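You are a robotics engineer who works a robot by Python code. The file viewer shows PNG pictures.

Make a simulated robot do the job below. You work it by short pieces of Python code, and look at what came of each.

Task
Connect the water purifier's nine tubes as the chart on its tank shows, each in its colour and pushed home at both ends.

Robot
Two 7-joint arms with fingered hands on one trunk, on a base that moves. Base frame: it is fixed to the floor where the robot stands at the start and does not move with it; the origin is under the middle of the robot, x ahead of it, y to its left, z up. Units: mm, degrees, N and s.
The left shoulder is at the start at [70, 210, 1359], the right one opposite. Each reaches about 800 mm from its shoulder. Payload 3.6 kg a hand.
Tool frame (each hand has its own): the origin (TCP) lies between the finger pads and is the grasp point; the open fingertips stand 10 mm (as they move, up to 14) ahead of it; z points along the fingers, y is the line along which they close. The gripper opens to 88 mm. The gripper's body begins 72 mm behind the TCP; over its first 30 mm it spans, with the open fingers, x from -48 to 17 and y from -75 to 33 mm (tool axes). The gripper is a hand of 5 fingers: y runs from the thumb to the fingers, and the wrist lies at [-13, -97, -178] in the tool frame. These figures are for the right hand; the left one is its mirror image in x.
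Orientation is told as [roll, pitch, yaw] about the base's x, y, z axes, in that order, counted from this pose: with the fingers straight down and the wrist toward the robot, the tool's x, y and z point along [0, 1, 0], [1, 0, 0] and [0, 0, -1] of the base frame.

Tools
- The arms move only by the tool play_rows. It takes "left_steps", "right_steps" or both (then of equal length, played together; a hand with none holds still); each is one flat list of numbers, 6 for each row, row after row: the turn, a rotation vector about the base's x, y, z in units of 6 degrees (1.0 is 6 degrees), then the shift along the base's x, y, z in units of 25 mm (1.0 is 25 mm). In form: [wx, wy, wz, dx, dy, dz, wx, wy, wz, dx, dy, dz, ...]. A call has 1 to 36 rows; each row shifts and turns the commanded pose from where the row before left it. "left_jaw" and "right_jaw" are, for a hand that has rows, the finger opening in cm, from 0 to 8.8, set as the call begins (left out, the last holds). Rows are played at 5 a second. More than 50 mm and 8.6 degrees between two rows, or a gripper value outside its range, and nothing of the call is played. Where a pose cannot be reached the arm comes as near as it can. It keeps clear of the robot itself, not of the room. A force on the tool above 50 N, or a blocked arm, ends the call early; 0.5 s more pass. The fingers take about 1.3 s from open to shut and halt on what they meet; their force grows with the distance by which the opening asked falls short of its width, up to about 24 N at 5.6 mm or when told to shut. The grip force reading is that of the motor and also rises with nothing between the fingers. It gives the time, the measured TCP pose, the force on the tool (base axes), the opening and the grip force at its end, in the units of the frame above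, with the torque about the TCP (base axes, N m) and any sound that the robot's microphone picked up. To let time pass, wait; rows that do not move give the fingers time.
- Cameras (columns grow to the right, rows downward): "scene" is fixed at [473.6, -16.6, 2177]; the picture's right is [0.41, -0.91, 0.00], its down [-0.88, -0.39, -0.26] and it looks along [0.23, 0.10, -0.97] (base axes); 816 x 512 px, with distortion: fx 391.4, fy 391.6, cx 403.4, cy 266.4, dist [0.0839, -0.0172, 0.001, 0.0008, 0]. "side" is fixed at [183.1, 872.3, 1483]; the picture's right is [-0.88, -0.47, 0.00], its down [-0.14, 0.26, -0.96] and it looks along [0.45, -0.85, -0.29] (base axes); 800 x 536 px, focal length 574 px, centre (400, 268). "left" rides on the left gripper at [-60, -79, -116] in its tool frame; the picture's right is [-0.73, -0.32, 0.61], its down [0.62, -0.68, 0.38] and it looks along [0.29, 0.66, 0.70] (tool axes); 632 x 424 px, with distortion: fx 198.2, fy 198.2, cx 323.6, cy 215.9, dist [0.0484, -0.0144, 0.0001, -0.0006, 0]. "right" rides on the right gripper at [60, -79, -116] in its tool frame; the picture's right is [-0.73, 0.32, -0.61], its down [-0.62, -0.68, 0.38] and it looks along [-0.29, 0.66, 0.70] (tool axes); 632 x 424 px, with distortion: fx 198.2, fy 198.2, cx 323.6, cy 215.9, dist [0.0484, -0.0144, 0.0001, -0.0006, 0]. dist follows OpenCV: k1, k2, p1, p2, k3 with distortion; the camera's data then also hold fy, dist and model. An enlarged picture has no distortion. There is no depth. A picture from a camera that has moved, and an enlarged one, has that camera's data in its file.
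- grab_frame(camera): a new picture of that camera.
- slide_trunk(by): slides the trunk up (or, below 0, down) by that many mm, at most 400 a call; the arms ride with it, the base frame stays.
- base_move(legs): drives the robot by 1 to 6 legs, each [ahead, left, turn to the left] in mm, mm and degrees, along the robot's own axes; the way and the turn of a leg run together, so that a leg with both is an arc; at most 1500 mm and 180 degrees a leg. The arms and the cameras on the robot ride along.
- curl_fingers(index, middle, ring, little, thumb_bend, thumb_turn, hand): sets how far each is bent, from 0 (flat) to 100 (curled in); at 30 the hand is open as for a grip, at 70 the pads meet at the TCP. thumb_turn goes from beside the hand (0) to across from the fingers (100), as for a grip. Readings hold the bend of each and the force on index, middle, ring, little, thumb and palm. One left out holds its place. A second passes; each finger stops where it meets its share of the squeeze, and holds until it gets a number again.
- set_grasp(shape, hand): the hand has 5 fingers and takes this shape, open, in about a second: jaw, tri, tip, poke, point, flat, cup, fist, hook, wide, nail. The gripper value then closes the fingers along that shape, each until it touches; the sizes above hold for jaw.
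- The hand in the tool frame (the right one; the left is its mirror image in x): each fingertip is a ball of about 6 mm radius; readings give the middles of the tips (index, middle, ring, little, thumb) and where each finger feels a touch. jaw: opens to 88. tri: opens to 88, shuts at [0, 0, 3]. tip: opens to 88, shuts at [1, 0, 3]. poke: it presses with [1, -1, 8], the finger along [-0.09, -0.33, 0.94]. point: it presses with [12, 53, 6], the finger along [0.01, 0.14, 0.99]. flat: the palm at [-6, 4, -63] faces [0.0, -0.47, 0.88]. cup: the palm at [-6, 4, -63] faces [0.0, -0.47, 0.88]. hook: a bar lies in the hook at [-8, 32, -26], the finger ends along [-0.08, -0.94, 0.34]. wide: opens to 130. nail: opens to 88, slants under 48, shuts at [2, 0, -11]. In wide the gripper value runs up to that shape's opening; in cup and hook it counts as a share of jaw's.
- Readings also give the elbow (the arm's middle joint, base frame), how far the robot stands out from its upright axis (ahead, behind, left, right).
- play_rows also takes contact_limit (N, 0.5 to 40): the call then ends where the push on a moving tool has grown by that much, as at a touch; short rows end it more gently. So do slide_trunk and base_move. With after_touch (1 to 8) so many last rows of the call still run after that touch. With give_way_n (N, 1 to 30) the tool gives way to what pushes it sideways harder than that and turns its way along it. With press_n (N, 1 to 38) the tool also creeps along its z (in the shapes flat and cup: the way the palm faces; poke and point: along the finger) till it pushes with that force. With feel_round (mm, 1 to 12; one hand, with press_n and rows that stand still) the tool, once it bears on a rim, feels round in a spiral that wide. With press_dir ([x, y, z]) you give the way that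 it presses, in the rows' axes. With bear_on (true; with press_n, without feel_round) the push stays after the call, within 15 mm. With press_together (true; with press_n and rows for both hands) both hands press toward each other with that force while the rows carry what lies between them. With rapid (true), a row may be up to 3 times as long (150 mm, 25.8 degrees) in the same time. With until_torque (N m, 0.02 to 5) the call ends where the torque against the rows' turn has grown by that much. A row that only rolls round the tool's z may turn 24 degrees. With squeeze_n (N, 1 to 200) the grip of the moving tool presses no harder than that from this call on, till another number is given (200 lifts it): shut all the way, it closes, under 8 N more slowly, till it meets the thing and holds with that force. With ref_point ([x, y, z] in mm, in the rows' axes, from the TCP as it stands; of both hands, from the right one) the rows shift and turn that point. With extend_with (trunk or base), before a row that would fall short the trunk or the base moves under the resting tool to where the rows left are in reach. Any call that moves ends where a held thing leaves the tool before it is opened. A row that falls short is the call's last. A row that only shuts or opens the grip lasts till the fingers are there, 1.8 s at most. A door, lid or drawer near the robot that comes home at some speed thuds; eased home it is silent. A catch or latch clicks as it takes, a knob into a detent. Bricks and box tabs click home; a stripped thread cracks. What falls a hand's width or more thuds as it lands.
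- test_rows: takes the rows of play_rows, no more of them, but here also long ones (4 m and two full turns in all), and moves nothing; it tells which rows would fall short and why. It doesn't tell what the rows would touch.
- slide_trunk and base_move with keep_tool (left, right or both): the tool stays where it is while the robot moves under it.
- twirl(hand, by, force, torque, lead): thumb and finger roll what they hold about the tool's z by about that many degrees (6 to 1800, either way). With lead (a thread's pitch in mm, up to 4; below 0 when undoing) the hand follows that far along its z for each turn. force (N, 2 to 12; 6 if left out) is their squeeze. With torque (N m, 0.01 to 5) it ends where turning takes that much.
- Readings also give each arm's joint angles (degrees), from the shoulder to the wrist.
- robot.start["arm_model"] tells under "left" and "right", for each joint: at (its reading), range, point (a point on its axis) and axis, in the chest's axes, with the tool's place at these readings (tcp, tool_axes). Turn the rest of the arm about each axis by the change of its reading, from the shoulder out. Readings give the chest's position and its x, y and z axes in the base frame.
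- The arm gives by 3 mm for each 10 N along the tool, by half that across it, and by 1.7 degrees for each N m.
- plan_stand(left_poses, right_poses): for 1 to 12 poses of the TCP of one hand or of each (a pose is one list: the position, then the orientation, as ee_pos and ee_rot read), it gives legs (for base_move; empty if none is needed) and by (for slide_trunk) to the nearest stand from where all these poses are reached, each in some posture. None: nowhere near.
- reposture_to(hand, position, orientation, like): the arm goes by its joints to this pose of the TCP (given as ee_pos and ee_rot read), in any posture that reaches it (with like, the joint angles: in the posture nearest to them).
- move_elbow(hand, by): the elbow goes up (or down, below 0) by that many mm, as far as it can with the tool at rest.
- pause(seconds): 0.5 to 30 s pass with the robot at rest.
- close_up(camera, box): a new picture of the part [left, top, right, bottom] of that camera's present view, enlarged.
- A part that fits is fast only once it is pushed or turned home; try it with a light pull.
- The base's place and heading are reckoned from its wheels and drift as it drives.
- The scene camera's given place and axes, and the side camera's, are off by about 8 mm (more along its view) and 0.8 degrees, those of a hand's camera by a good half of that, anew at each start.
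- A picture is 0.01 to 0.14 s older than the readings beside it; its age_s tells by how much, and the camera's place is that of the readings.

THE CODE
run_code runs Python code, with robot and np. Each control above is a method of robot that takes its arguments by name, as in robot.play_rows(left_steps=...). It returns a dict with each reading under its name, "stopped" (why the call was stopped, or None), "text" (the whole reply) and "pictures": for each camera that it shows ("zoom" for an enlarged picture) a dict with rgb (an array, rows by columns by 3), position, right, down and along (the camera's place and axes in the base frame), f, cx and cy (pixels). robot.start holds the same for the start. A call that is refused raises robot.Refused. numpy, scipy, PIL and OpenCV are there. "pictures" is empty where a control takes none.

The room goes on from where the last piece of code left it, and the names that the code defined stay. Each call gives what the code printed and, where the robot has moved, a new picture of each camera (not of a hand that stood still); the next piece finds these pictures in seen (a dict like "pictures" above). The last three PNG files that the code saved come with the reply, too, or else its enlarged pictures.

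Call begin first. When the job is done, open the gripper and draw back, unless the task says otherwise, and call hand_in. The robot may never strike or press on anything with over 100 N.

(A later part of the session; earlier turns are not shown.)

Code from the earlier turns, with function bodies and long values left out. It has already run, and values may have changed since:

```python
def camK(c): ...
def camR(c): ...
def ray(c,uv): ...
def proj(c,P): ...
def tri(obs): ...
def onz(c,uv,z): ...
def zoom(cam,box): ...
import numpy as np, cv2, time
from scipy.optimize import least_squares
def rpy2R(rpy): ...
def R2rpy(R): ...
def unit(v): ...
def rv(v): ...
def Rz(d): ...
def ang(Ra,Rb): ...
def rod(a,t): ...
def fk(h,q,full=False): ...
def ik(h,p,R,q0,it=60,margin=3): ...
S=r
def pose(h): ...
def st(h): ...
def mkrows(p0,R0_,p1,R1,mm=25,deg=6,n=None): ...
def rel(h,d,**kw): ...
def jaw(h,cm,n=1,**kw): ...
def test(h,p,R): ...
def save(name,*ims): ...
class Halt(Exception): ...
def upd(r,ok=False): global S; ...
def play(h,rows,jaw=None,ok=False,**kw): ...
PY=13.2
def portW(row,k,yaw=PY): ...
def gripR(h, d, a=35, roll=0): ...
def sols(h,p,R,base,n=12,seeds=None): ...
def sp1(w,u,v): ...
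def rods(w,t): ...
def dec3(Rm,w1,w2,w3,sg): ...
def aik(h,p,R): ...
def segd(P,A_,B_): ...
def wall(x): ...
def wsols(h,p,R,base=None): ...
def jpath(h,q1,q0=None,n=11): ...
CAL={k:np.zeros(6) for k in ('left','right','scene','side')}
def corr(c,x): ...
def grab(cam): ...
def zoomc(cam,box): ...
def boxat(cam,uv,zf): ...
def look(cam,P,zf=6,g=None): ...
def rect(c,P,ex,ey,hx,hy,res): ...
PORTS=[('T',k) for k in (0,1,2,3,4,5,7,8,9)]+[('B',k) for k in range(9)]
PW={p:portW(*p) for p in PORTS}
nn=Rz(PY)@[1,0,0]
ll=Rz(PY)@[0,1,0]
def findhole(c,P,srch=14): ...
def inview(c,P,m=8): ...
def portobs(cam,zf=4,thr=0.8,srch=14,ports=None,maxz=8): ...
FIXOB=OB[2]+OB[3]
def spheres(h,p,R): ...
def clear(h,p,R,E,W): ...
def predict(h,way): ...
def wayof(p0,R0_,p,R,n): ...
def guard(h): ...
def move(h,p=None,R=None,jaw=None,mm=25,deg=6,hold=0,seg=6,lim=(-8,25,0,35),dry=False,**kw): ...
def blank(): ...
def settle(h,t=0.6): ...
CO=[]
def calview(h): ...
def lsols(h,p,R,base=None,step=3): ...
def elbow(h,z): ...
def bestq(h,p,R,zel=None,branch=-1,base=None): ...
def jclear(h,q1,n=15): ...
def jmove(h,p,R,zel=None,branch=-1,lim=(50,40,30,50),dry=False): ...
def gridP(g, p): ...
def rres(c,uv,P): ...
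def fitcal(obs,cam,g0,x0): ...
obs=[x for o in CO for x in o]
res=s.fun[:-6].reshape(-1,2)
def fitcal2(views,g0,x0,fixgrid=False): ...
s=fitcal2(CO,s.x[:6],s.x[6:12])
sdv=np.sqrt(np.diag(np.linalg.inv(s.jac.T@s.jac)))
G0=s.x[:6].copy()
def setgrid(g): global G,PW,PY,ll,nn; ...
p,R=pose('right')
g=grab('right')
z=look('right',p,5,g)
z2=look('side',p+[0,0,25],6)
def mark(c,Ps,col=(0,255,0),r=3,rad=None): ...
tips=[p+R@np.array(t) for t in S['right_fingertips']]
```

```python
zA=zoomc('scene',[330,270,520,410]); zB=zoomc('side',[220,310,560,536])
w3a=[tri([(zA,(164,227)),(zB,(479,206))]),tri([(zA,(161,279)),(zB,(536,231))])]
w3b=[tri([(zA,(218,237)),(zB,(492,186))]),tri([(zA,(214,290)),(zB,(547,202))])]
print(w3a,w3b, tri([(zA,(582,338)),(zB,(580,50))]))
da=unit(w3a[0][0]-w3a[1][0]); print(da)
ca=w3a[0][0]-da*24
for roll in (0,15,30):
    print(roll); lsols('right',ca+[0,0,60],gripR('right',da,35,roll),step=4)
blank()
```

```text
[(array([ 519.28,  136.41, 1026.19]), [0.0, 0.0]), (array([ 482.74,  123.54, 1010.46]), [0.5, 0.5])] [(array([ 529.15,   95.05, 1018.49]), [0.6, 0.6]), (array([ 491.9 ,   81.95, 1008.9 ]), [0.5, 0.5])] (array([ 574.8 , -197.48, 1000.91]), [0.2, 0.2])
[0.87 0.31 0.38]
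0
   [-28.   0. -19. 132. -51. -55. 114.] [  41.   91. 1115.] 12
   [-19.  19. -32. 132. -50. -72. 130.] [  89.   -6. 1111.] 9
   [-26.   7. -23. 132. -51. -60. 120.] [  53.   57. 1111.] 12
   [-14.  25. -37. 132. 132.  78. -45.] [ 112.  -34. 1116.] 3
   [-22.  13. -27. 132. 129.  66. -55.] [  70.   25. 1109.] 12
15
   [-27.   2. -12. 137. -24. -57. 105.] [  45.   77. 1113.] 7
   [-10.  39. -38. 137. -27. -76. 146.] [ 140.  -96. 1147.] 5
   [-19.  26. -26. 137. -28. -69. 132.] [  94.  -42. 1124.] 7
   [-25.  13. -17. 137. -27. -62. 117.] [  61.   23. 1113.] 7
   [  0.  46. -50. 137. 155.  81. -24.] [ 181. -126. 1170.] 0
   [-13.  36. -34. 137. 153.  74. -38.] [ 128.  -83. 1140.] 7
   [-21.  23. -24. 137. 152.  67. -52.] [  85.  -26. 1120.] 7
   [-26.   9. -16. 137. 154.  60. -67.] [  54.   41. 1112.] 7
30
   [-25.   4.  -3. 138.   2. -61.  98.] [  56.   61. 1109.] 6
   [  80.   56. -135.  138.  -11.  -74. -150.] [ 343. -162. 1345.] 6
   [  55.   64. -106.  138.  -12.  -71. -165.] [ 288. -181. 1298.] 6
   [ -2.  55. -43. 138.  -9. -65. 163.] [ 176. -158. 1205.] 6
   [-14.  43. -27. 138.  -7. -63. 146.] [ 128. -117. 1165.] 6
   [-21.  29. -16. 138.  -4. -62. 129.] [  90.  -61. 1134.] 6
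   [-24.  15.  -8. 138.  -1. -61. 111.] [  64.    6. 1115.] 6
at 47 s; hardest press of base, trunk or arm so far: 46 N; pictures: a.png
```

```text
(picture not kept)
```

```python
def stand(h,poses,xs,ys,hds=(0,),cz=1395,branch=-1,zmin=1200,top=6):
    out=[]
    for bx in xs:
        for by in ys:
            for hd in hds:
                m=[];zz=[]
                for p,R in poses:
                    Q,E,mg,W=wsols(h,p,R,(bx,by,hd,cz)); k=(E[:,2]>zmin)&(Q[:,1]<85)
                    if branch: k&=np.sign(Q[:,5])==branch
                    m.append(mg[k].max() if k.any() else -1); zz.append(E[k][mg[k].argmax(),2] if k.any() else 0)
                out.append((round(min(m),1),bx,by,hd,np.round(m),np.round(zz)))
    out.sort(key=lambda t:-t[0])
    for o in out[:top]: print(o)
db=unit(w3b[0][0]-w3b[1][0]); cb=w3b[0][0]-db*24; print(db,cb)
for roll in (0,15):
    stand('right',[(cb,gripR('right',db,33,roll)),(cb+[0,0,80],gripR('right',db,33,roll))],range(-200,100,40),range(250,560,50),(0,),top=4)
```

```text
[0.92 0.32 0.24] [ 507.15   87.31 1012.83]
(np.float64(39.6), -160, 550, 0, array([48., 40.]), array([1214., 1276.]))
(np.float64(37.3), -200, 550, 0, array([37., 45.]), array([1202., 1283.]))
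(np.float64(36.9), -200, 500, 0, array([47., 37.]), array([1214., 1277.]))
(np.float64(36.8), -120, 550, 0, array([44., 37.]), array([1212., 1283.]))
(np.float64(49.2), -160, 550, 0, array([49., 52.]), array([1286., 1324.]))
(np.float64(47.4), -120, 550, 0, array([54., 47.]), array([1257., 1314.]))
(np.float64(45.7), -80, 550, 0, array([50., 46.]), array([1256., 1315.]))
(np.float64(43.9), -160, 500, 0, array([50., 44.]), array([1246., 1311.]))
at 47 s; hardest press of base, trunk or arm so far: 46 N; pictures: none, as the robot has not moved
```

```python
G0=np.array(G0); G0[4:]=[50,130]; G0[:3]+= -ll*0.15+[0,0,0.05]
FIX={cam:None for cam in ('side','scene')}
DR=[np.eye(3),np.zeros(3)]
def fixc(d):
    if d['cam'] in FIX:
        d['position']=DR[0]@d['position']+DR[1]
        for k in ('right','down','along'): d[k]=DR[0]@d[k]
    return d
def grab(cam):
    c=robot.grab_frame(camera=cam)['pictures'][cam]; d=corr(c,CAL[cam]); d['raw']={k:v for k,v in c.items() if k!='rgb'}; d['cam']=cam; return fixc(d)
def zoomc(cam,box):
    c=zoom(cam,box); d=corr(c,CAL[cam]); d['raw']={k:v for k,v in c.items() if k!='rgb'}; d['cam']=cam; return fixc(d)
def applyG(g):
    setgrid(g); DR[0]=Rz(g[3]-G0[3]); DR[1]=np.array(g[:3])-DR[0]@G0[:3]
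def W0(P): return DR[0]@np.array(P,float)+DR[1]
def toW0(P): return DR[0].T@(np.array(P,float)-DR[1])
def reloc(h='right',srch=16,ports=None,zf=4,maxz=4,thr=0.85,prior=(10,10,3,0.7),quiet=False):
    o=portobs(h,zf=zf,srch=srch,ports=ports,maxz=maxz,thr=thr)
    if len(o)<2: print('reloc: too few holes',len(o)); return None
    cs=[corr(x['raw'],CAL[h]) for x in o]
    f=lambda x: np.concatenate([rres(c,b['uv'],gridP(np.r_[x,50,130],b['port']))/0.12 for c,b in zip(cs,o)]+[(x-G[:4])/np.array(prior)])
    s=least_squares(f,G[:4],loss='soft_l1',x_scale=[1,1,1,.1])
    if not quiet: print('reloc',len(o),'holes, change',s.x-G[:4],'rms %.2f'%(s.fun[:-4].std()*0.12),'G',s.x)
    applyG(np.r_[s.x,50,130]); return s
applyG(G0)
def drive(x,y,hd=0):
    bx,by,bh=S['robot x, y, heading']; d=Rz(-bh)@[x-bx,y-by,0]
    if abs(hd-bh)<1: legs=[[float(d[0]),float(d[1]),0.]]
    else: legs=[[float(d[0]),float(d[1]),0.],[0.,0.,float(hd-bh)]]
    upd(robot.base_move(legs=legs)); print('base',S['robot x, y, heading'])
drive(-80,420); settle('right'); reloc(); st('left'); st('right')
qh=np.array([-20,10,0,25,0,0,0.]); jpath('left',qh)
print('microwave',onz(grab('scene'),(120,207),987))
blank()
```

```text
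base [-78.1, 415.7, -0.2]
reloc 17 holes, change [ 3.   -3.98 -0.1   0.08] rms 0.05 G [ 909.57  254.93 1059.09   12.39]
left t 49.8 p [492.4, 719.3, 1234.7] rot [0.0, -45.1, 0.1] F [0.1, -0.6, 0.0] M [0.03, 0.0, 0.02] open 88.3 grip 0.1 
   q [6.1, 40.2, -1.8, 123.0, 10.1, -44.2, 32.5] elbow [45.6, 825.3, 1170.1]
right t 49.8 p [511.3, 121.7, 1199.4] rot [0.3, -10.2, -10.1] F [-0.1, -0.4, -0.5] M [0.02, 0.04, 0.0] open 14.1 grip 0.1 
   q [93.9, 62.4, -102.2, 107.9, 44.1, -58.7, 71.9] elbow [156.5, -54.2, 1405.1]
  0.0 tcp [ 490.  716. 1236.] elbow [  48.  822. 1169.] wrist [ 296.  729. 1293.]
  0.1 tcp [ 500.  750. 1161.] elbow [  38.  810. 1157.] wrist [ 312.  749. 1239.]
  0.2 tcp [ 493.  779. 1080.] elbow [  27.  797. 1146.] wrist [ 316.  768. 1178.]
  0.3 tcp [470. 803. 995.] elbow [  15.  783. 1136.] wrist [ 307.  783. 1114.]
  0.4 tcp [429. 819. 911.] elbow [   2.  769. 1127.] wrist [ 283.  792. 1050.]
  0.5 tcp [371. 828. 831.] elbow [ -11.  755. 1120.] wrist [247. 796. 988.]
  0.6 tcp [298. 828. 759.] elbow [ -25.  740. 1114.] wrist [197. 794. 932.]
  0.7 tcp [211. 820. 699.] elbow [ -39.  725. 1110.] wrist [137. 786. 884.]
  0.8 tcp [114. 803. 653.] elbow [ -54.  710. 1107.] wrist [ 68. 772. 848.]
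  0.9 tcp [ 10. 779. 625.] elbow [ -68.  694. 1106.] wrist [ -7. 752. 825.]
  1.0 tcp [-97. 749. 616.] elbow [ -83.  678. 1106.] wrist [-85. 727. 817.]
microwave [579.43 984.54 987.  ]
at 50 s; hardest press of base, trunk or arm so far: 46 N; pictures: scene, right, left, side, a.png
```

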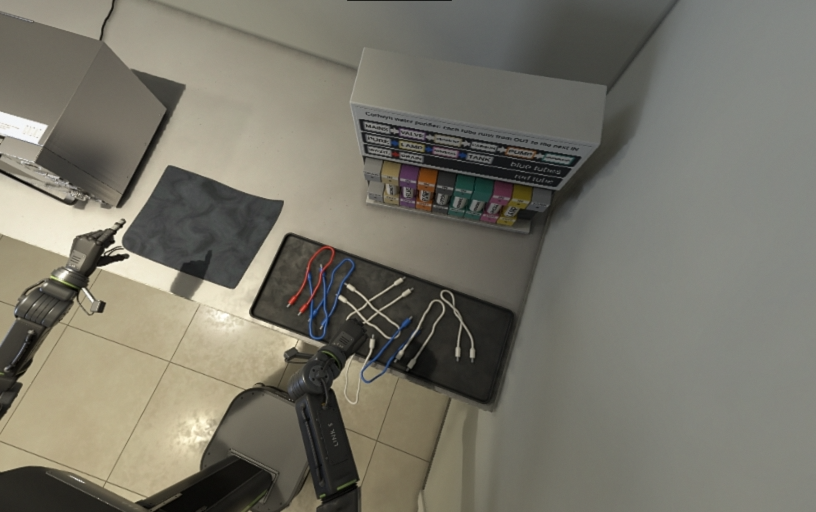

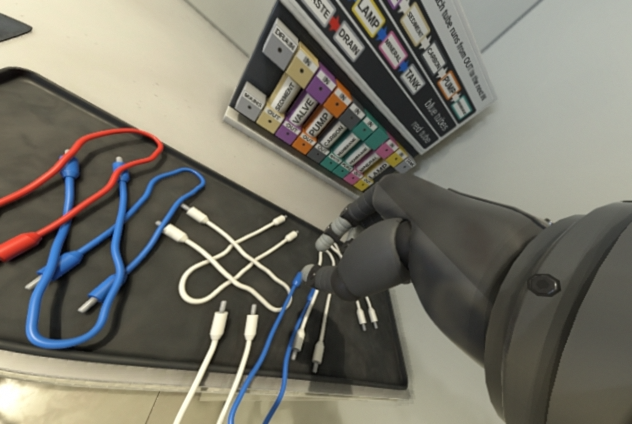

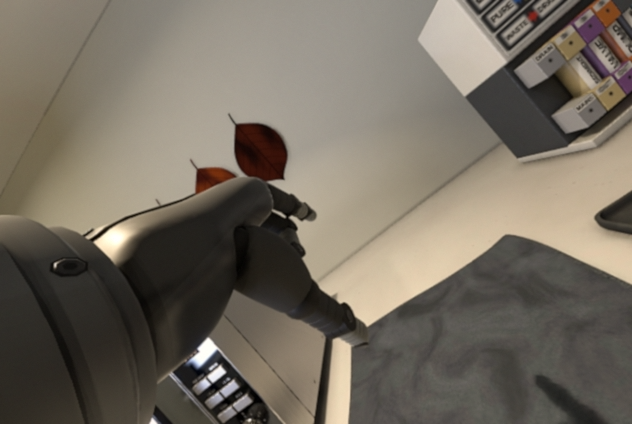

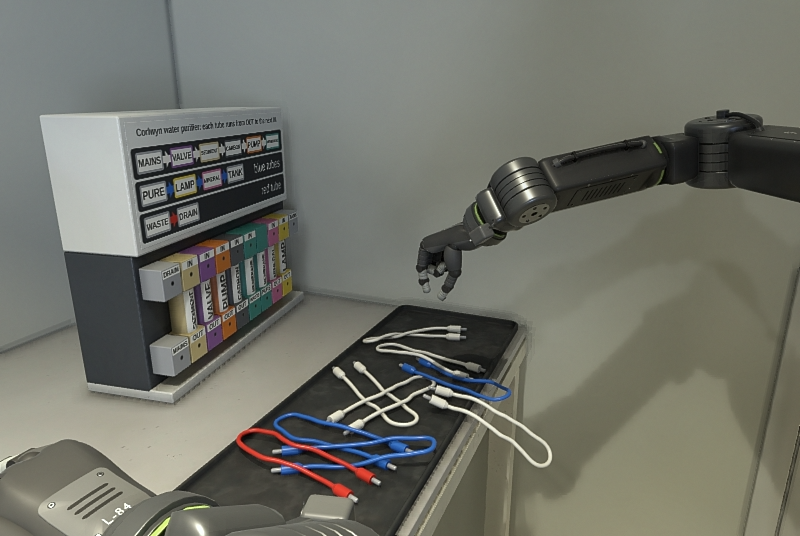

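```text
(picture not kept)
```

```python
def qpose(h,q):
    c=np.array(S['chest position']); Rb=np.array(S['chest axes']).T; p,R=fk(h,np.array(q,float)); return Rb@p+c,Rb@R
def qmove(h,q):
    p,R=qpose(h,q); upd(robot.reposture_to(hand=h,position=[float(x) for x in p],orientation=[float(x) for x in R2rpy(R)],like=[float(x) for x in q]))
q1=np.array([-42,25,0,122,5,-44,30.]); qh=np.array([-25,12,0,30,0,-20,20.])
jpath('left',q1,n=5); jpath('left',qh,q1,n=7)
```

```text
0.0 tcp [ 490.  716. 1236.] elbow [  48.  822. 1169.] wrist [ 296.  729. 1293.]
  0.2 tcp [ 446.  709. 1132.] elbow [  -3.  806. 1151.] wrist [ 267.  722. 1226.]
  0.5 tcp [ 381.  703. 1040.] elbow [ -58.  790. 1145.] wrist [ 224.  715. 1167.]
  0.8 tcp [297. 696. 963.] elbow [-116.  773. 1152.] wrist [ 168.  707. 1119.]
  1.0 tcp [198. 689. 906.] elbow [-171.  755. 1174.] wrist [ 103.  700. 1085.]
  0.0 tcp [198. 689. 906.] elbow [-171.  755. 1174.] wrist [ 103.  700. 1085.]
  0.2 tcp [164. 727. 830.] elbow [-162.  744. 1162.] wrist [  93.  722. 1020.]
  0.3 tcp [114. 757. 764.] elbow [-153.  734. 1151.] wrist [ 69. 741. 961.]
  0.5 tcp [ 50. 776. 710.] elbow [-143.  723. 1141.] wrist [ 35. 754. 911.]
  0.7 tcp [-23. 784. 670.] elbow [-132.  712. 1132.] wrist [ -8. 759. 871.]
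  0.8 tcp [-102.  780.  646.] elbow [-120.  700. 1123.] wrist [-57. 756. 843.]
  1.0 tcp [-183.  766.  641.] elbow [-107.  689. 1115.] wrist [-108.  745.  828.]
at 50 s; hardest press of base, trunk or arm so far: 46 N; pictures: none, as the robot has not moved
```

```python
qmove('left',[-42,25,0,135,5,-44,30.]); st('left')
qmove('left',[-25,12,0,30,0,-20,20.]); st('left')
db=unit(w3b[0][0]-w3b[1][0]); cb=W0(w3b[0][0]-db*24)
Rg=gripR('right',db,33,10)
jmove('right',cb+[0,0,80],Rg,1290,dry=True)
jmove('right',cb+[0,0,80],Rg,1290,lim=(40,40,30,50)); jaw('right',3.2); settle('right'); st('right')
z=look('right',cb+[0,20,0],3); z2=look('side',cb,6); z3=look('scene',cb,6)
save('a.png',mark(z,[W0(w3b[0][0]),W0(w3b[1][0]),W0(w3a[0][0]),W0(w3a[1][0])]),z2); 
```

```text
left t 52.5 p [238.1, 646.3, 992.2] rot [-8.6, -9.9, 4.4] F [-0.4, 0.4, 0.2] M [-0.04, -0.02, 0.0] open 88.3 grip 0.1 
   q [-41.9, 24.4, -0.2, 135.3, 4.8, -44.5, 29.3] elbow [-168.4, 756.8, 1170.1]
left t 56.0 p [-182.6, 765.5, 641.8] rot [22.7, 45.7, 31.2] F [-0.8, 0.4, 0.0] M [0.0, -0.02, -0.01] open 88.3 grip 0.1 
   q [-25.9, 12.6, -2.2, 31.8, 0.0, -21.0, 22.4] elbow [-111.5, 694.8, 1119.6]
q [ 45.6   62.26 -66.71 103.25  16.78 -58.12 147.41] E [ 117.06  -55.09 1290.2 ] mg 23 clear [ 87.41 134.36 370.28 206.39]
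right t 59.2 p [510.3, 83.7, 1092.4] rot [46.9, 9.8, -68.1] F [-1.0, 1.0, 0.1] M [0.02, 0.02, -0.05] open 29.8 grip 0.0 
   q [44.1, 62.4, -65.0, 103.4, 16.8, -57.9, 146.7] elbow [112.4, -53.9, 1287.6]
at 59 s; hardest press of base, trunk or arm so far: 46 N; pictures: scene, right, left, side, a.png
```

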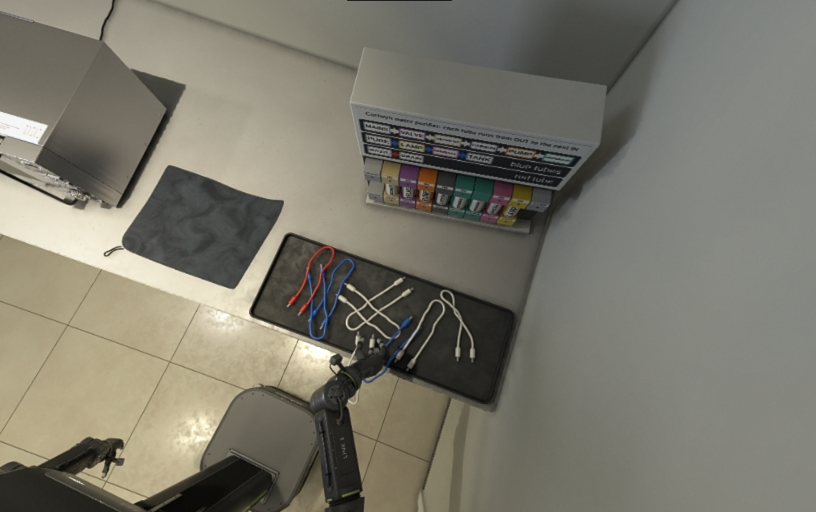

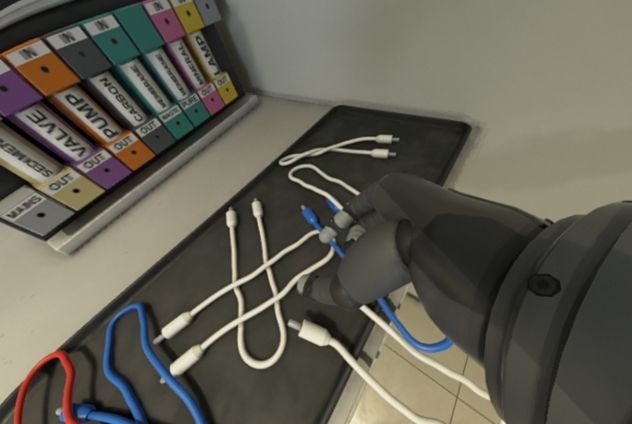

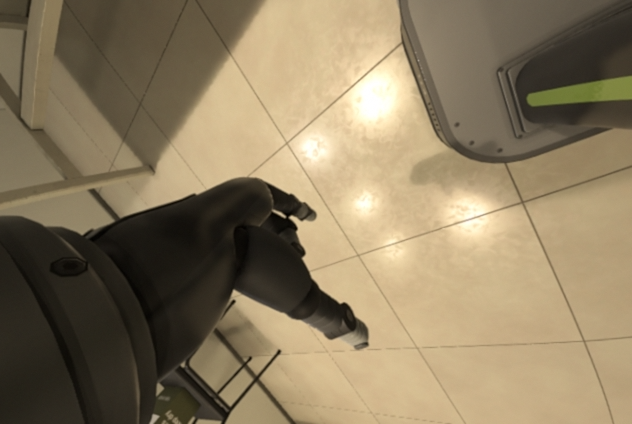

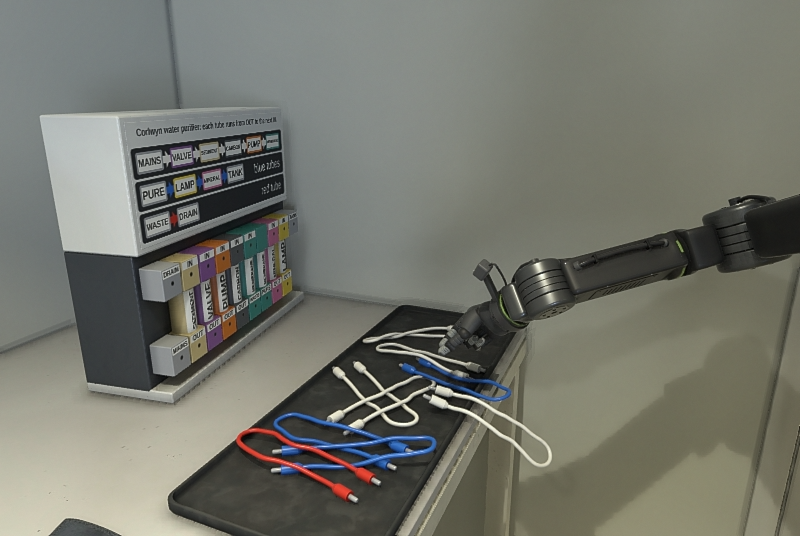

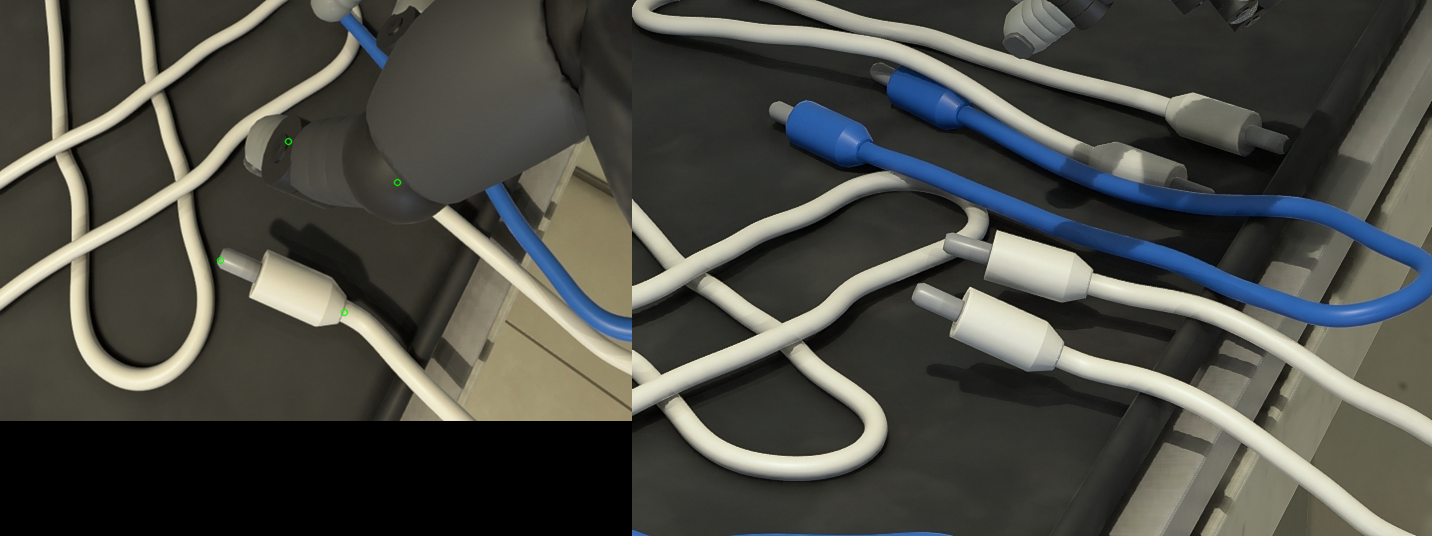

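```python
def plugview(c,T,d,res=0.12,hx=32,hy=16,s0=-20):
    d=unit(d); C=T+d*s0; v=unit(C-c['position']); e=unit(np.cross(v,d))
    return rect(c,C,d,e,hx,hy,res)
ta=W0(w3a[0][0]); da=unit(w3a[0][0]-w3a[1][0]); tb=W0(w3b[0][0])
zh=look('right',ta-da*20,6)
ims=[]
for c in (zh,z2,z3):
    im=plugview(c,ta,da,0.1).copy()
    for s_ in range(-50,11,5): cv2.line(im,(int((s_+52)*10),0),(int((s_+52)*10),12 if s_%10 else 25),(0,255,0),1)
    for y_ in range(-15,16,5): cv2.line(im,(0,int((y_+16)*10)),(12,int((y_+16)*10)),(0,255,0),1)
    ims.append(im)
save('a.png',np.vstack(ims))
```

```text
at 59 s; hardest press of base, trunk or arm so far: 46 N; pictures: a.png
```

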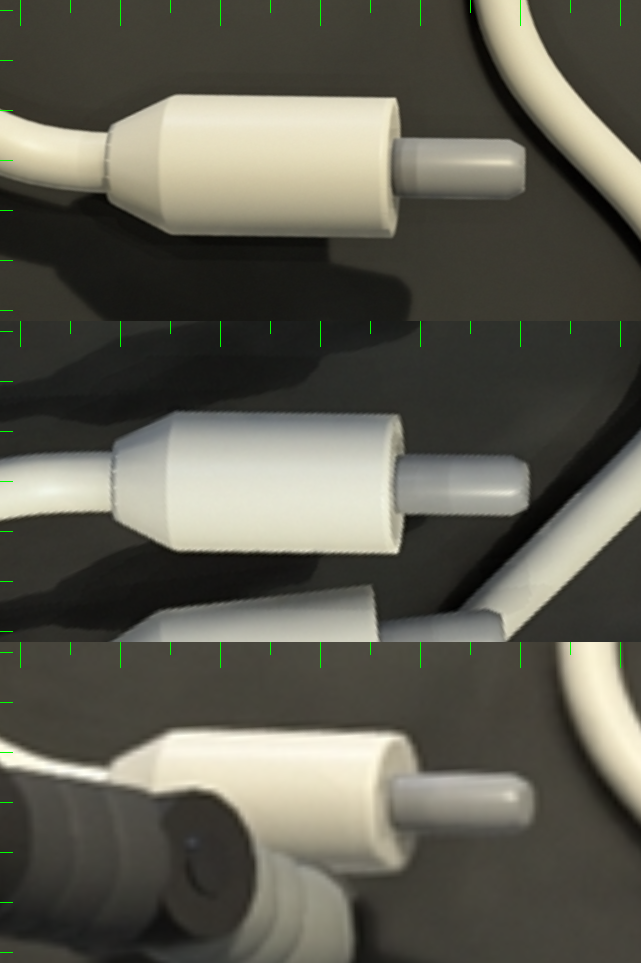

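```python
from scipy.ndimage import map_coordinates, gaussian_filter
def pj(c,X):
    Q=(X-c['position'])@camR(c).T; return np.stack([Q[...,0]/Q[...,2]*c['f']+c['cx'],Q[...,1]/Q[...,2]*c.get('fy',c['f'])+c['cy']],-1)
def contour(c,T,d):
    v=unit(T-d*18-c['position']); e=unit(np.cross(v,d)); f=np.cross(d,e)
    dp=d-v*(d@v); ct=d@v
    if f@dp<0: f=-f
    X=[];Tn=[];K=[]
    ab=abs(ct)/max(1e-3,np.sqrt(1-ct*ct))
    for sg in (1,-1):
        s_end=-12.5+(np.sqrt(49-9)*ab if ct>0 else 0)
        for s in np.arange(-2,s_end,-1.0): X.append(T+d*s+sg*3*e);Tn.append(d);K.append(0)
        for s in np.arange(-14,-34.5,-1.25): X.append(T+d*s+sg*7*e);Tn.append(d);K.append(1)
        if ab<0.9:
            for s in (-36.5,-37.5,-38.5,-39.5):
                r=7+(s+35)*0.55; cph=np.clip(0.55*ab,0,1); w=sg*e*np.sqrt(1-cph**2)-f*cph
                X.append(T+d*s+r*w);Tn.append(unit(d+0.55*w));K.append(2)
        for y in (3.9,4.6,5.3,6.0):
            cp=y/7; sp=np.sqrt(1-cp*cp); X.append(T-d*13+7*(sg*cp*e+sp*f));Tn.append(-sg*sp*e+cp*f);K.append(3)
    if ab<1.5:
        for y in (-1.2,-0.6,0,0.6,1.2):
            cp=y/2.3; sp=np.sqrt(1-cp*cp); X.append(T+2.3*(cp*e+sp*f));Tn.append(-sp*e+cp*f);K.append(4)
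    return np.array(X),np.array(Tn),np.array(K)
def occluded(c,X,occ):
    m=np.zeros(len(X),bool); C=c['position']
    for P,r in occ:
        V=X-C; L=np.linalg.norm(V,axis=1); V=V/L[:,None]; t=V@(P-C)
        m|=(np.linalg.norm(C+V*t[:,None]-P,axis=1)<r)&(t<L+4)
    return m
def handocc(h):
    p,R=pose(h); ft=np.array(S[h+'_fingertips']); sx=1 if h=='right' else -1; o=[]
    for a,b,r in [(ft[0],np.array([3*sx,ft[0][1]+6,-10]),8),(np.array([3*sx,ft[0][1]+6,-10]),np.array([7*sx,ft[0][1]*0.6+24,-30]),9),(ft[4],np.array([0,ft[4][1]-6,-9]),9),(np.array([0,ft[4][1]-6,-9]),np.array([2*sx,ft[4][1]*0.6-18,-36]),10),(np.array([2*sx,ft[4][1]*0.6-18,-36]),np.array([3*sx,-32,-70]),15)]:
        for t in np.linspace(0,1,5): o.append((p+R@(a+(b-a)*t),r))
    return o
def fitplug(views,T,d,prior=None,wins=(4,3,2,1.2,0.8,0.6),wt=None,quiet=False):
    # views: list of (camera picture, occluders); prior: function (T,d)->residuals in units of sigma
    T=np.array(T,float);d=unit(d); ims=[gaussian_filter(c['rgb'].astype('f4'),(0.9,0.9,0)) for c,_ in views]
    for win in wins:
        M=[]
        for (c,occ),im in zip(views,ims):
            X,Tn,K=contour(c,T,d); uv=pj(c,X); tt=pj(c,X+Tn*0.1)-uv; n=np.c_[-tt[:,1],tt[:,0]]; n/=np.linalg.norm(n,axis=1)[:,None]
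            sc_=np.linalg.norm(pj(c,T+unit(np.cross(T-c['position'],d)))-pj(c,T)); 
            ts=np.arange(-win*sc_-1,win*sc_+1.01,0.5); P=uv[:,None]+ts[None,:,None]*n[:,None]
            I=np.stack([map_coordinates(im[...,k],[P[...,1],P[...,0]],order=1,mode='nearest') for k in range(3)],-1)
            gr=np.linalg.norm(I[:,2:]-I[:,:-2],axis=-1); tm=ts[1:-1]
            j=(gr*np.exp(-0.5*(tm/(win*sc_*0.9))**2)).argmax(1); ii=np.arange(len(X))
            for _ in range(4):
                jp=np.minimum(j+1,len(tm)-1); jm=np.maximum(j-1,0); j=np.where(gr[ii,jp]>gr[ii,j],jp,np.where(gr[ii,jm]>gr[ii,j],jm,j))
            jc=np.clip(j,1,len(tm)-2); a,b,cc=gr[ii,jc-1],gr[ii,jc],gr[ii,jc+1]; off=tm[jc]+0.5*np.clip(0.5*(a-cc)/np.minimum(a-2*b+cc,-1e-6),-1,1)
            H,W=im.shape[:2]; w=np.clip((b-2.5)/8,0,1)*(j==jc)*(~occluded(c,X,occ))*(uv[:,0]>2)*(uv[:,0]<W-2)*(uv[:,1]>2)*(uv[:,1]<H-2)
            M.append((c,X-T,uv+n*off[:,None],n,w/sc_,w,sc_))
        e1=unit(np.cross(d,[0.1,0.2,1])); e2=np.cross(d,e1)
        def f(x):
            Rr=rv(e1*x[3]+e2*x[4]); r=[]
            for i,(c,Xl,q,n,w,_,_) in enumerate(M):
                r.append(np.sum((pj(c,T+x[:3]+Xl@Rr.T)-q)*n,1)*w/max(0.12,win*0.2)*(1 if wt is None else wt[i]))
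            r=np.concatenate(r); r=np.sign(r)*np.sqrt(np.log1p(r*r))
            return np.r_[r,x[:3]/20,x[3:]/0.5,[] if prior is None else prior(T+x[:3],Rr@d)]
        s=least_squares(f,np.zeros(5),x_scale=[1,1,1,.05,.05],diff_step=None,max_nfev=25)
        T=T+s.x[:3]; d=rv(e1*s.x[3]+e2*s.x[4])@d; Rr=rv(e1*s.x[3]+e2*s.x[4])
    info=[]
    for c,Xl,q,n,w,w0,sc_ in M:
        r=np.sum((pj(c,T+Xl@Rr.T)-q)*n,1)/sc_; k=w0>0.3; info.append('%s %d/%d/%d'%(c['cam'],(np.abs(r[k])<0.35).sum(),k.sum(),len(k)))
    if not quiet: print('fit T',T,'d',d.round(3),'yaw %.1f pitch %.1f'%(np.degrees(np.arctan2(d[1],d[0])),np.degrees(np.arcsin(d[2]))),info)
    return T,d
def overlay(views,T,d,res=0.16,extra=(),hx=34,hy=20):
    out=[]
    for c,occ in views:
        C=T-d*16; v=unit(C-c['position']); e=unit(np.cross(v,d)); a=np.cross(e,v)
        im=rect(c,C,a,e,hx,hy,res).copy(); X,_,K=contour(c,T,d); oc=occluded(c,X,occ)
        def px(P):
            V=P-c['position']; Q=c['position']+V*((C-c['position'])@v)/(V@v)-C; return (int(round((Q@a+hx)/res)),int(round((Q@e+hy)/res)))
        for P,o in zip(X,oc): cv2.circle(im,px(P),1,(255,0,255) if o else (0,255,0),-1)
        for P in extra: cv2.circle(im,px(P),1,(255,255,0),-1)
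        cv2.putText(im,c['cam'],(3,14),0,0.5,(255,255,0)); out.append(im)
    return np.hstack(out)
oc=handocc('right')
va=[(zh,oc),(z2,oc),(z3,oc)]
Ta,da=fitplug(va,ta,da); im1=overlay(va,Ta,da)
vb=[(z2,oc),(z3,oc)]
Tb,db=fitplug(vb,tb,db); im2=overlay(vb+[(zh,oc)],Tb,db)
save('a.png',np.vstack([im1,im2]))
```

```text
fit T [ 523.15  131.15 1026.24] d [0.88 0.29 0.38] yaw 18.5 pitch 22.4 ['right 76/76/77', 'side 77/77/77', 'scene 6/31/77']
fit T [ 533.31   90.46 1018.63] d [0.93 0.28 0.22] yaw 16.8 pitch 12.8 ['side 73/76/77', 'scene 60/61/77']
at 59 s; hardest press of base, trunk or arm so far: 46 N; pictures: a.png
```

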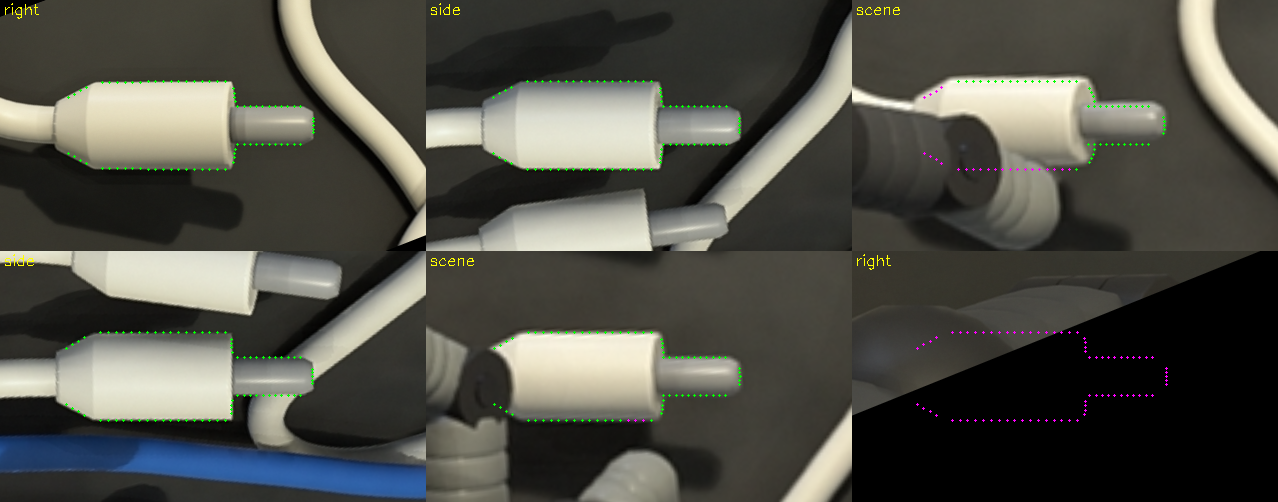

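```python
GC=np.array([0.3,0,3.4])
def grasp_pose(h,T,d,a=35,roll=0,s=26):
    R=gripR(h,d,a,roll); return T-d*s-R@(GC*[1 if h=='right' else -1,1,1]),R
def fine(h,p,R,tol=0.5,n=2,**kw):
    for i in range(n):
        p0,R0_=pose(h)
        if np.linalg.norm(p0-p)<tol and ang(R,R0_)<0.4: break
        move(h,p,R,hold=1,**kw)
def views(h,T,d,cams=None,zf=6):
    oc=handocc(h); return [(look(c,T-unit(d)*16,zf if c in FIX else 5),oc) for c in (cams or (h,'side','scene'))]
pg,Rg=grasp_pose('right',Tb,db,30,0)
move('right',pg+[0,0,30],Rg,jaw=3.0); move('right',pg+[0,0,8],Rg,mm=10); settle('right'); st('right'); print(S['right_fingertips'])
v=views('right',Tb,db); Tb2,db2=fitplug(v,Tb,db)
p,R=pose('right'); print('in tool',R.T@(Tb2-db2*26-p),R.T@db2)
save('a.png',overlay(v,Tb2,db2,res=0.25,hx=60,hy=40))
```

```text
right t 62.2 p [507.7, 82.7, 1024.4] rot [42.6, 0.2, -73.5] F [0.0, -0.3, -0.3] M [-0.02, 0.02, -0.04] open 29.8 grip 0.1 
   q [39.4, 52.3, -67.8, 94.2, 1.4, -65.7, 150.8] elbow [129.5, -19.9, 1244.9]
[[0.1, 21.3, 2.5], [-6.8, -2.1, -38.9], [-20.9, -6.9, -46.4], [-30.4, -7.4, -52.6], [-0.4, -21.2, 2.9]]
fit T [ 533.31   90.43 1018.66] d [0.94 0.28 0.22] yaw 16.7 pitch 12.6 ['right 21/23/77', 'side 43/45/77', 'scene 62/66/77']
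in tool [-6.72 -0.02  9.35] [ 0.87 -0.    0.5 ]
at 62 s; hardest press of base, trunk or arm so far: 46 N; pictures: scene, right, side, a.png
```

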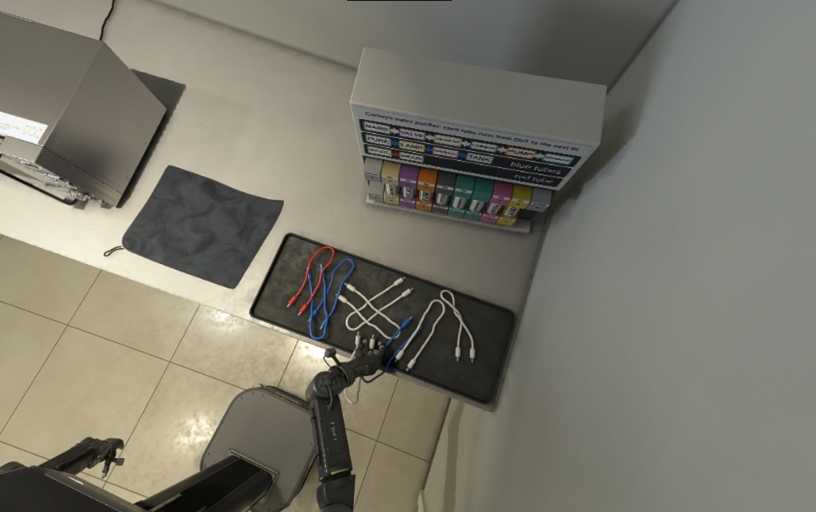

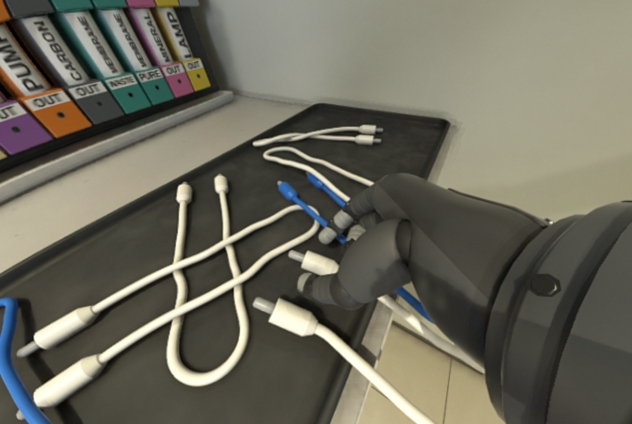

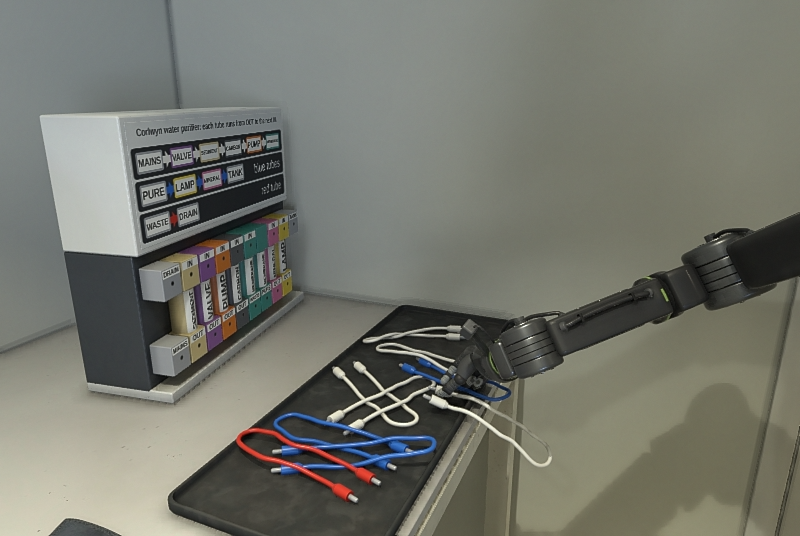

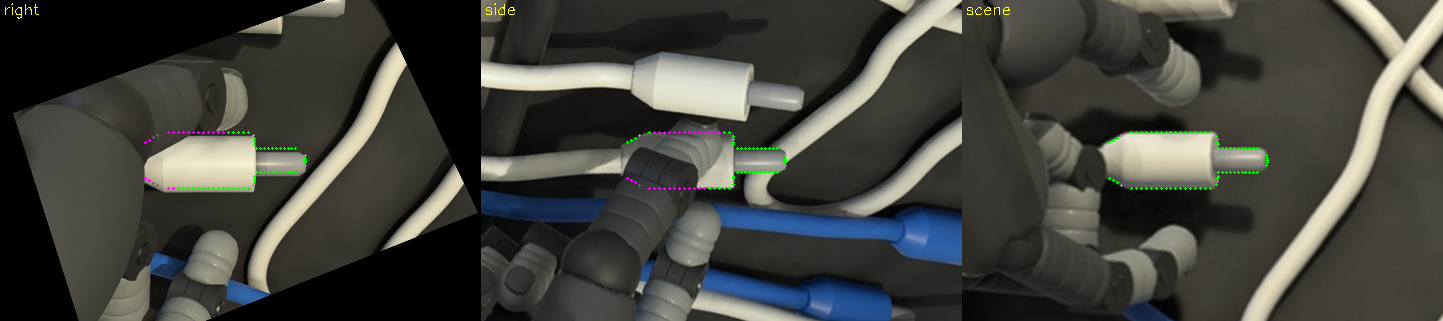

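```python
pg,Rg=grasp_pose('right',Tb2,db2,30,0)
move('right',pg,Rg,jaw=2.4,mm=5,hold=1); fine('right',pg,Rg); st('right'); print(pose('right')[0]-pg)
jaw('right',0,n=4); st('right'); print(S['right_fingertips'],S['right_finger forces'])
rel('right',[10,0,30],mm=8); settle('right'); st('right')
def inhand(h,Tt,dt,cams=None,show=True,wins=(4,3,2,1.2,0.8,0.6),res=0.2,extra=()):
    p,R=pose(h); T=p+R@Tt; d=R@dt; v=views(h,T,d,cams); ft=np.array(S[h+'_fingertips']); mid=(ft[0]+ft[4])/2
    def prior(T_,d_):
        Tl=R.T@(T_-p); dl=R.T@d_; c=Tl+dl*((mid-Tl)@dl); return [(c[1]-mid[1])/1.0,dl[1]/0.12]
    T,d=fitplug(v,T,d,prior,wins=wins); Tt=R.T@(T-p); dt=R.T@d; s_=(Tt-mid)@dt
    print('  in hand: tip',Tt,'a %.1f'%np.degrees(np.arctan2(dt[2],abs(dt[0]))),'skew %.1f'%np.degrees(np.arcsin(dt[1])),'s %.1f'%s_,'off',Tt-dt*s_-mid)
    if show: save('a.png',overlay(v,T,d,res=res,hx=40,hy=26,extra=extra))
    return Tt,dt
dt=Rg.T@db2; Tt=GC+dt*26
Tt,dt=inhand('right',Tt,dt)
```

```text
right t 65.8 p [508.0, 84.8, 1014.8] rot [42.4, 0.2, -73.5] F [0.1, -0.1, -0.2] M [-0.01, -0.01, -0.02] open 22.2 grip 0.0 
   q [38.6, 51.6, -67.7, 93.2, 0.6, -65.2, 151.1] elbow [128.7, -16.8, 1238.1]
[ 1.41  2.38 -0.46]
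right t 67.7 p [508.0, 84.7, 1014.9] rot [42.5, 0.2, -73.4] F [0.6, 0.2, 0.0] M [0.01, 0.03, 0.0] open 2.3 grip 10.9 
   q [38.6, 51.7, -67.7, 93.2, 0.4, -65.1, 151.1] elbow [128.7, -16.8, 1238.1]
[[3.8, 8.0, 3.8], [-6.4, -3.6, -47.9], [-21.2, -5.9, -54.4], [-30.7, -6.4, -58.0], [-2.7, -11.0, 3.1]] [11.5, 0.1, 0.0, 0.1, 11.8, 0.1]
right t 69.8 p [518.0, 83.7, 1044.7] rot [42.5, 0.2, -73.4] F [-0.1, -0.3, -0.2] M [0.0, -0.03, -0.04] open 2.3 grip 10.6 
   q [42.3, 53.0, -67.8, 95.6, 4.4, -67.3, 148.4] elbow [137.6, -23.1, 1255.0]
fit T [ 542.73   90.04 1044.55] d [ 0.99  0.14 -0.01] yaw 8.4 pitch -0.5 ['right 5/11/73', 'side 43/44/75', 'scene 10/19/77']
  in hand: tip [18.72  0.99 17.34] a 42.9 skew 8.2 s 24.4 off [ 2.34 -1.01 -2.3 ]
at 71 s; hardest press of base, trunk or arm so far: 46 N; pictures: scene, right, side, a.png
```

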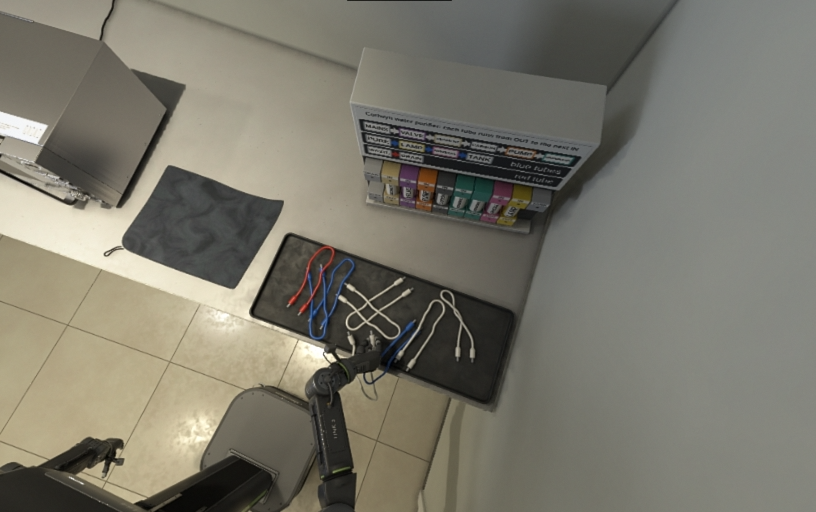

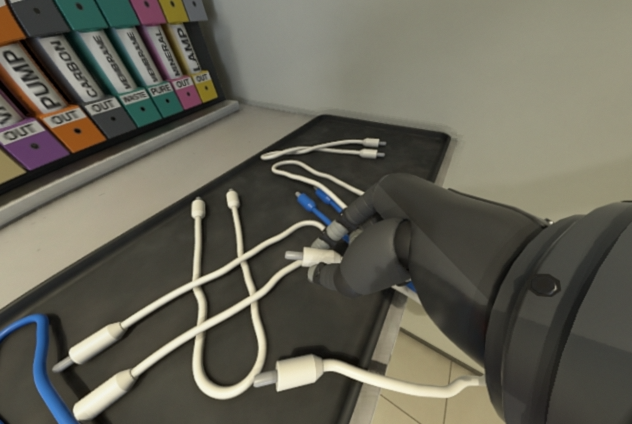

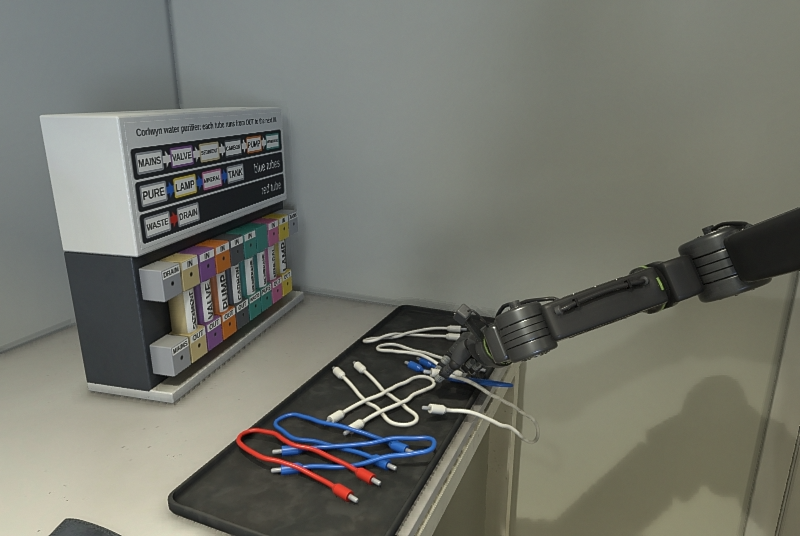

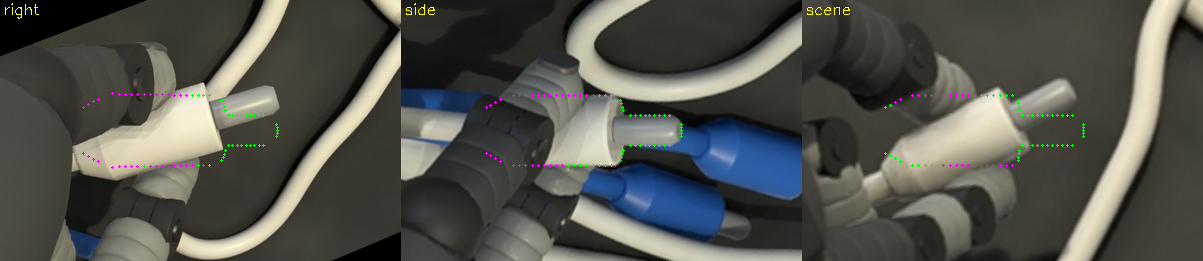

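```python
a=zoomc('side',[380,320,560,460]); b=zoomc('scene',[310,300,450,410]); c=zoomc('right',[250,170,500,340])
save('a.png',a,b); save('b.png',c)
print(S['text'])
```

```text
time: 69.8
left_ee_pos: [-182.5, 765.5, 641.7]
left_ee_rot: [22.7, 45.7, 31.2]
left_wrist_force: [0.2, -0.2, -0.8]
left_mean force: [0.24, -0.31, -0.08]
left_moment: [-0.01, 0.0, -0.02]
left_opening: 88.3
left_grasp_force: 0.1
left_shape: tip
left_bend: [30.0, 93.0, 95.0, 96.0, 30.0, 97.0]
left_finger forces: [0.0, 0.0, 0.0, 0.0, 0.0, 0.1]
left_fingertips: [[-0.5, 48.9, 1.8], [7.5, -3.1, -39.3], [21.4, -6.0, -46.4], [31.1, -6.8, -52.5], [0.3, -50.2, 1.1]]
left_joint angles: [-25.6, 11.9, 0.2, 31.3, -0.6, -20.8, 20.5]
left_elbow: [-110.5, 693.2, 1115.3]
right_ee_pos: [518.0, 83.7, 1044.7]
right_ee_rot: [42.5, 0.2, -73.4]
right_wrist_force: [-0.1, -0.3, -0.2]
right_mean force: [0.01, 0.16, -0.07]
right_moment: [0.0, -0.03, -0.04]
right_opening: 2.3
right_grasp_force: 10.6
right_shape: tip
right_bend: [66.0, 100.0, 100.0, 100.0, 67.0, 100.0]
right_finger forces: [12.1, 0.0, 0.0, 0.0, 12.4, 0.1]
right_fingertips: [[1.5, 8.1, 3.4], [-6.6, -2.1, -48.7], [-21.1, -3.6, -56.0], [-31.1, -5.0, -60.6], [-4.1, -11.1, 3.0]]
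right_touch: [[2.8, 4.9, 4.4], -, -, -, [-1.1, -8.1, 2.4]]
right_joint angles: [42.3, 53.0, -67.8, 95.6, 4.4, -67.3, 148.4]
right_elbow: [137.6, -23.1, 1255.0]
trunk travel left (down, up): [-935.0, 5.0]
robot x, y, heading: [-78.1, 415.7, -0.2]
stands out: [614.0, 267.0, 405.0, 513.0]
chest position: [-77.7, 416.8, 1398.2]
chest axes: [[1.0, -0.0023, -0.0009], [0.0023, 1.0, 0.0004], [0.0009, -0.0004, 1.0]]
hardest press of base, trunk or arm so far: 46 N
stops so far: 2
at 75 s; hardest press of base, trunk or arm so far: 46 N; pictures: a.png, b.png
```

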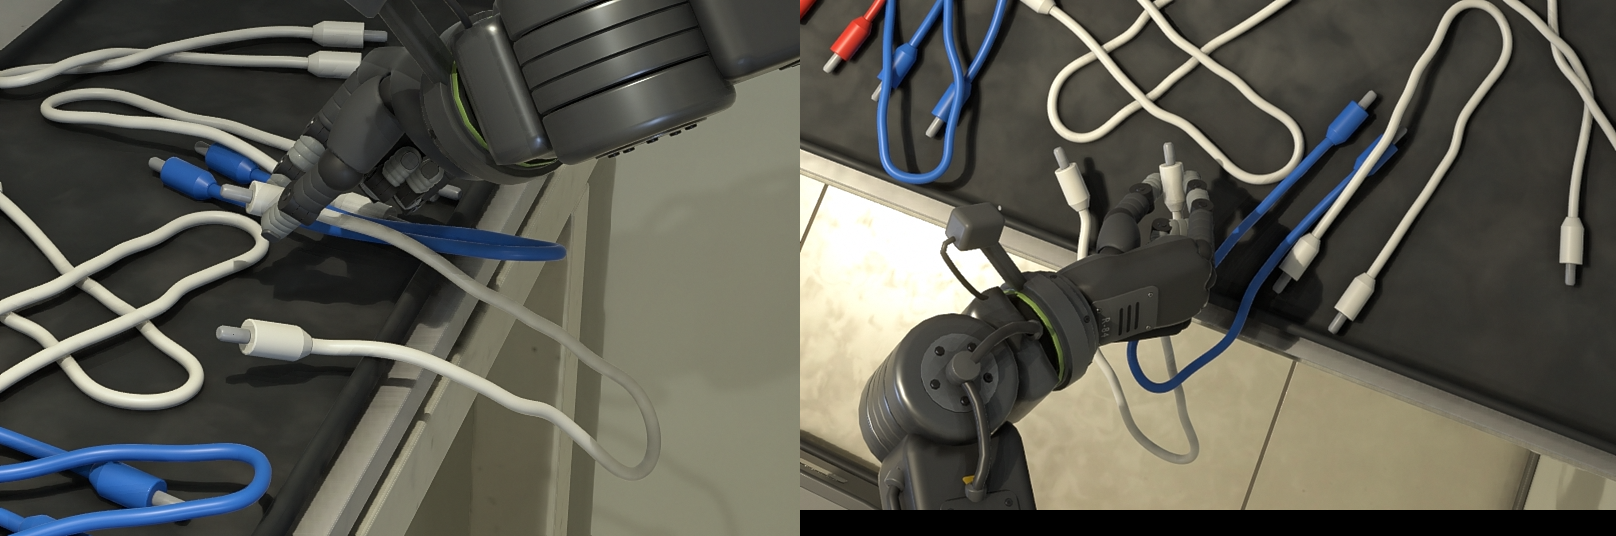

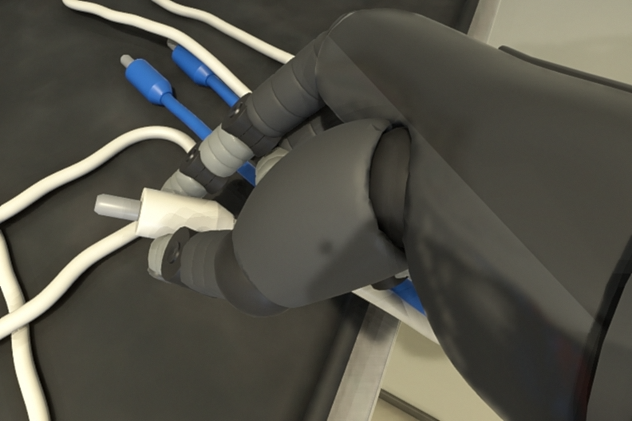

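```python
rel('right',[0,25,-5],mm=8); rel('right',[5,35,0],mm=8); settle('right')
a=zoomc('side',[360,300,600,480]); b=zoomc('scene',[290,290,450,410]); save('a.png',a,b)
print(S['right_fingertips'],S['right_touch'],S['right_finger forces'])
```

```text
[[1.5, 8.1, 3.4], [-6.6, -2.1, -48.7], [-21.1, -3.6, -56.0], [-31.1, -5.0, -60.6], [-4.2, -9.8, 2.6]] [[2.1, 5.0, 2.3], None, None, None, [-2.2, -6.7, 0.9]] [11.1, 0.0, 0.1, 0.1, 10.4, 0.1]
at 78 s; hardest press of base, trunk or arm so far: 46 N; pictures: scene, right, side, a.png
```

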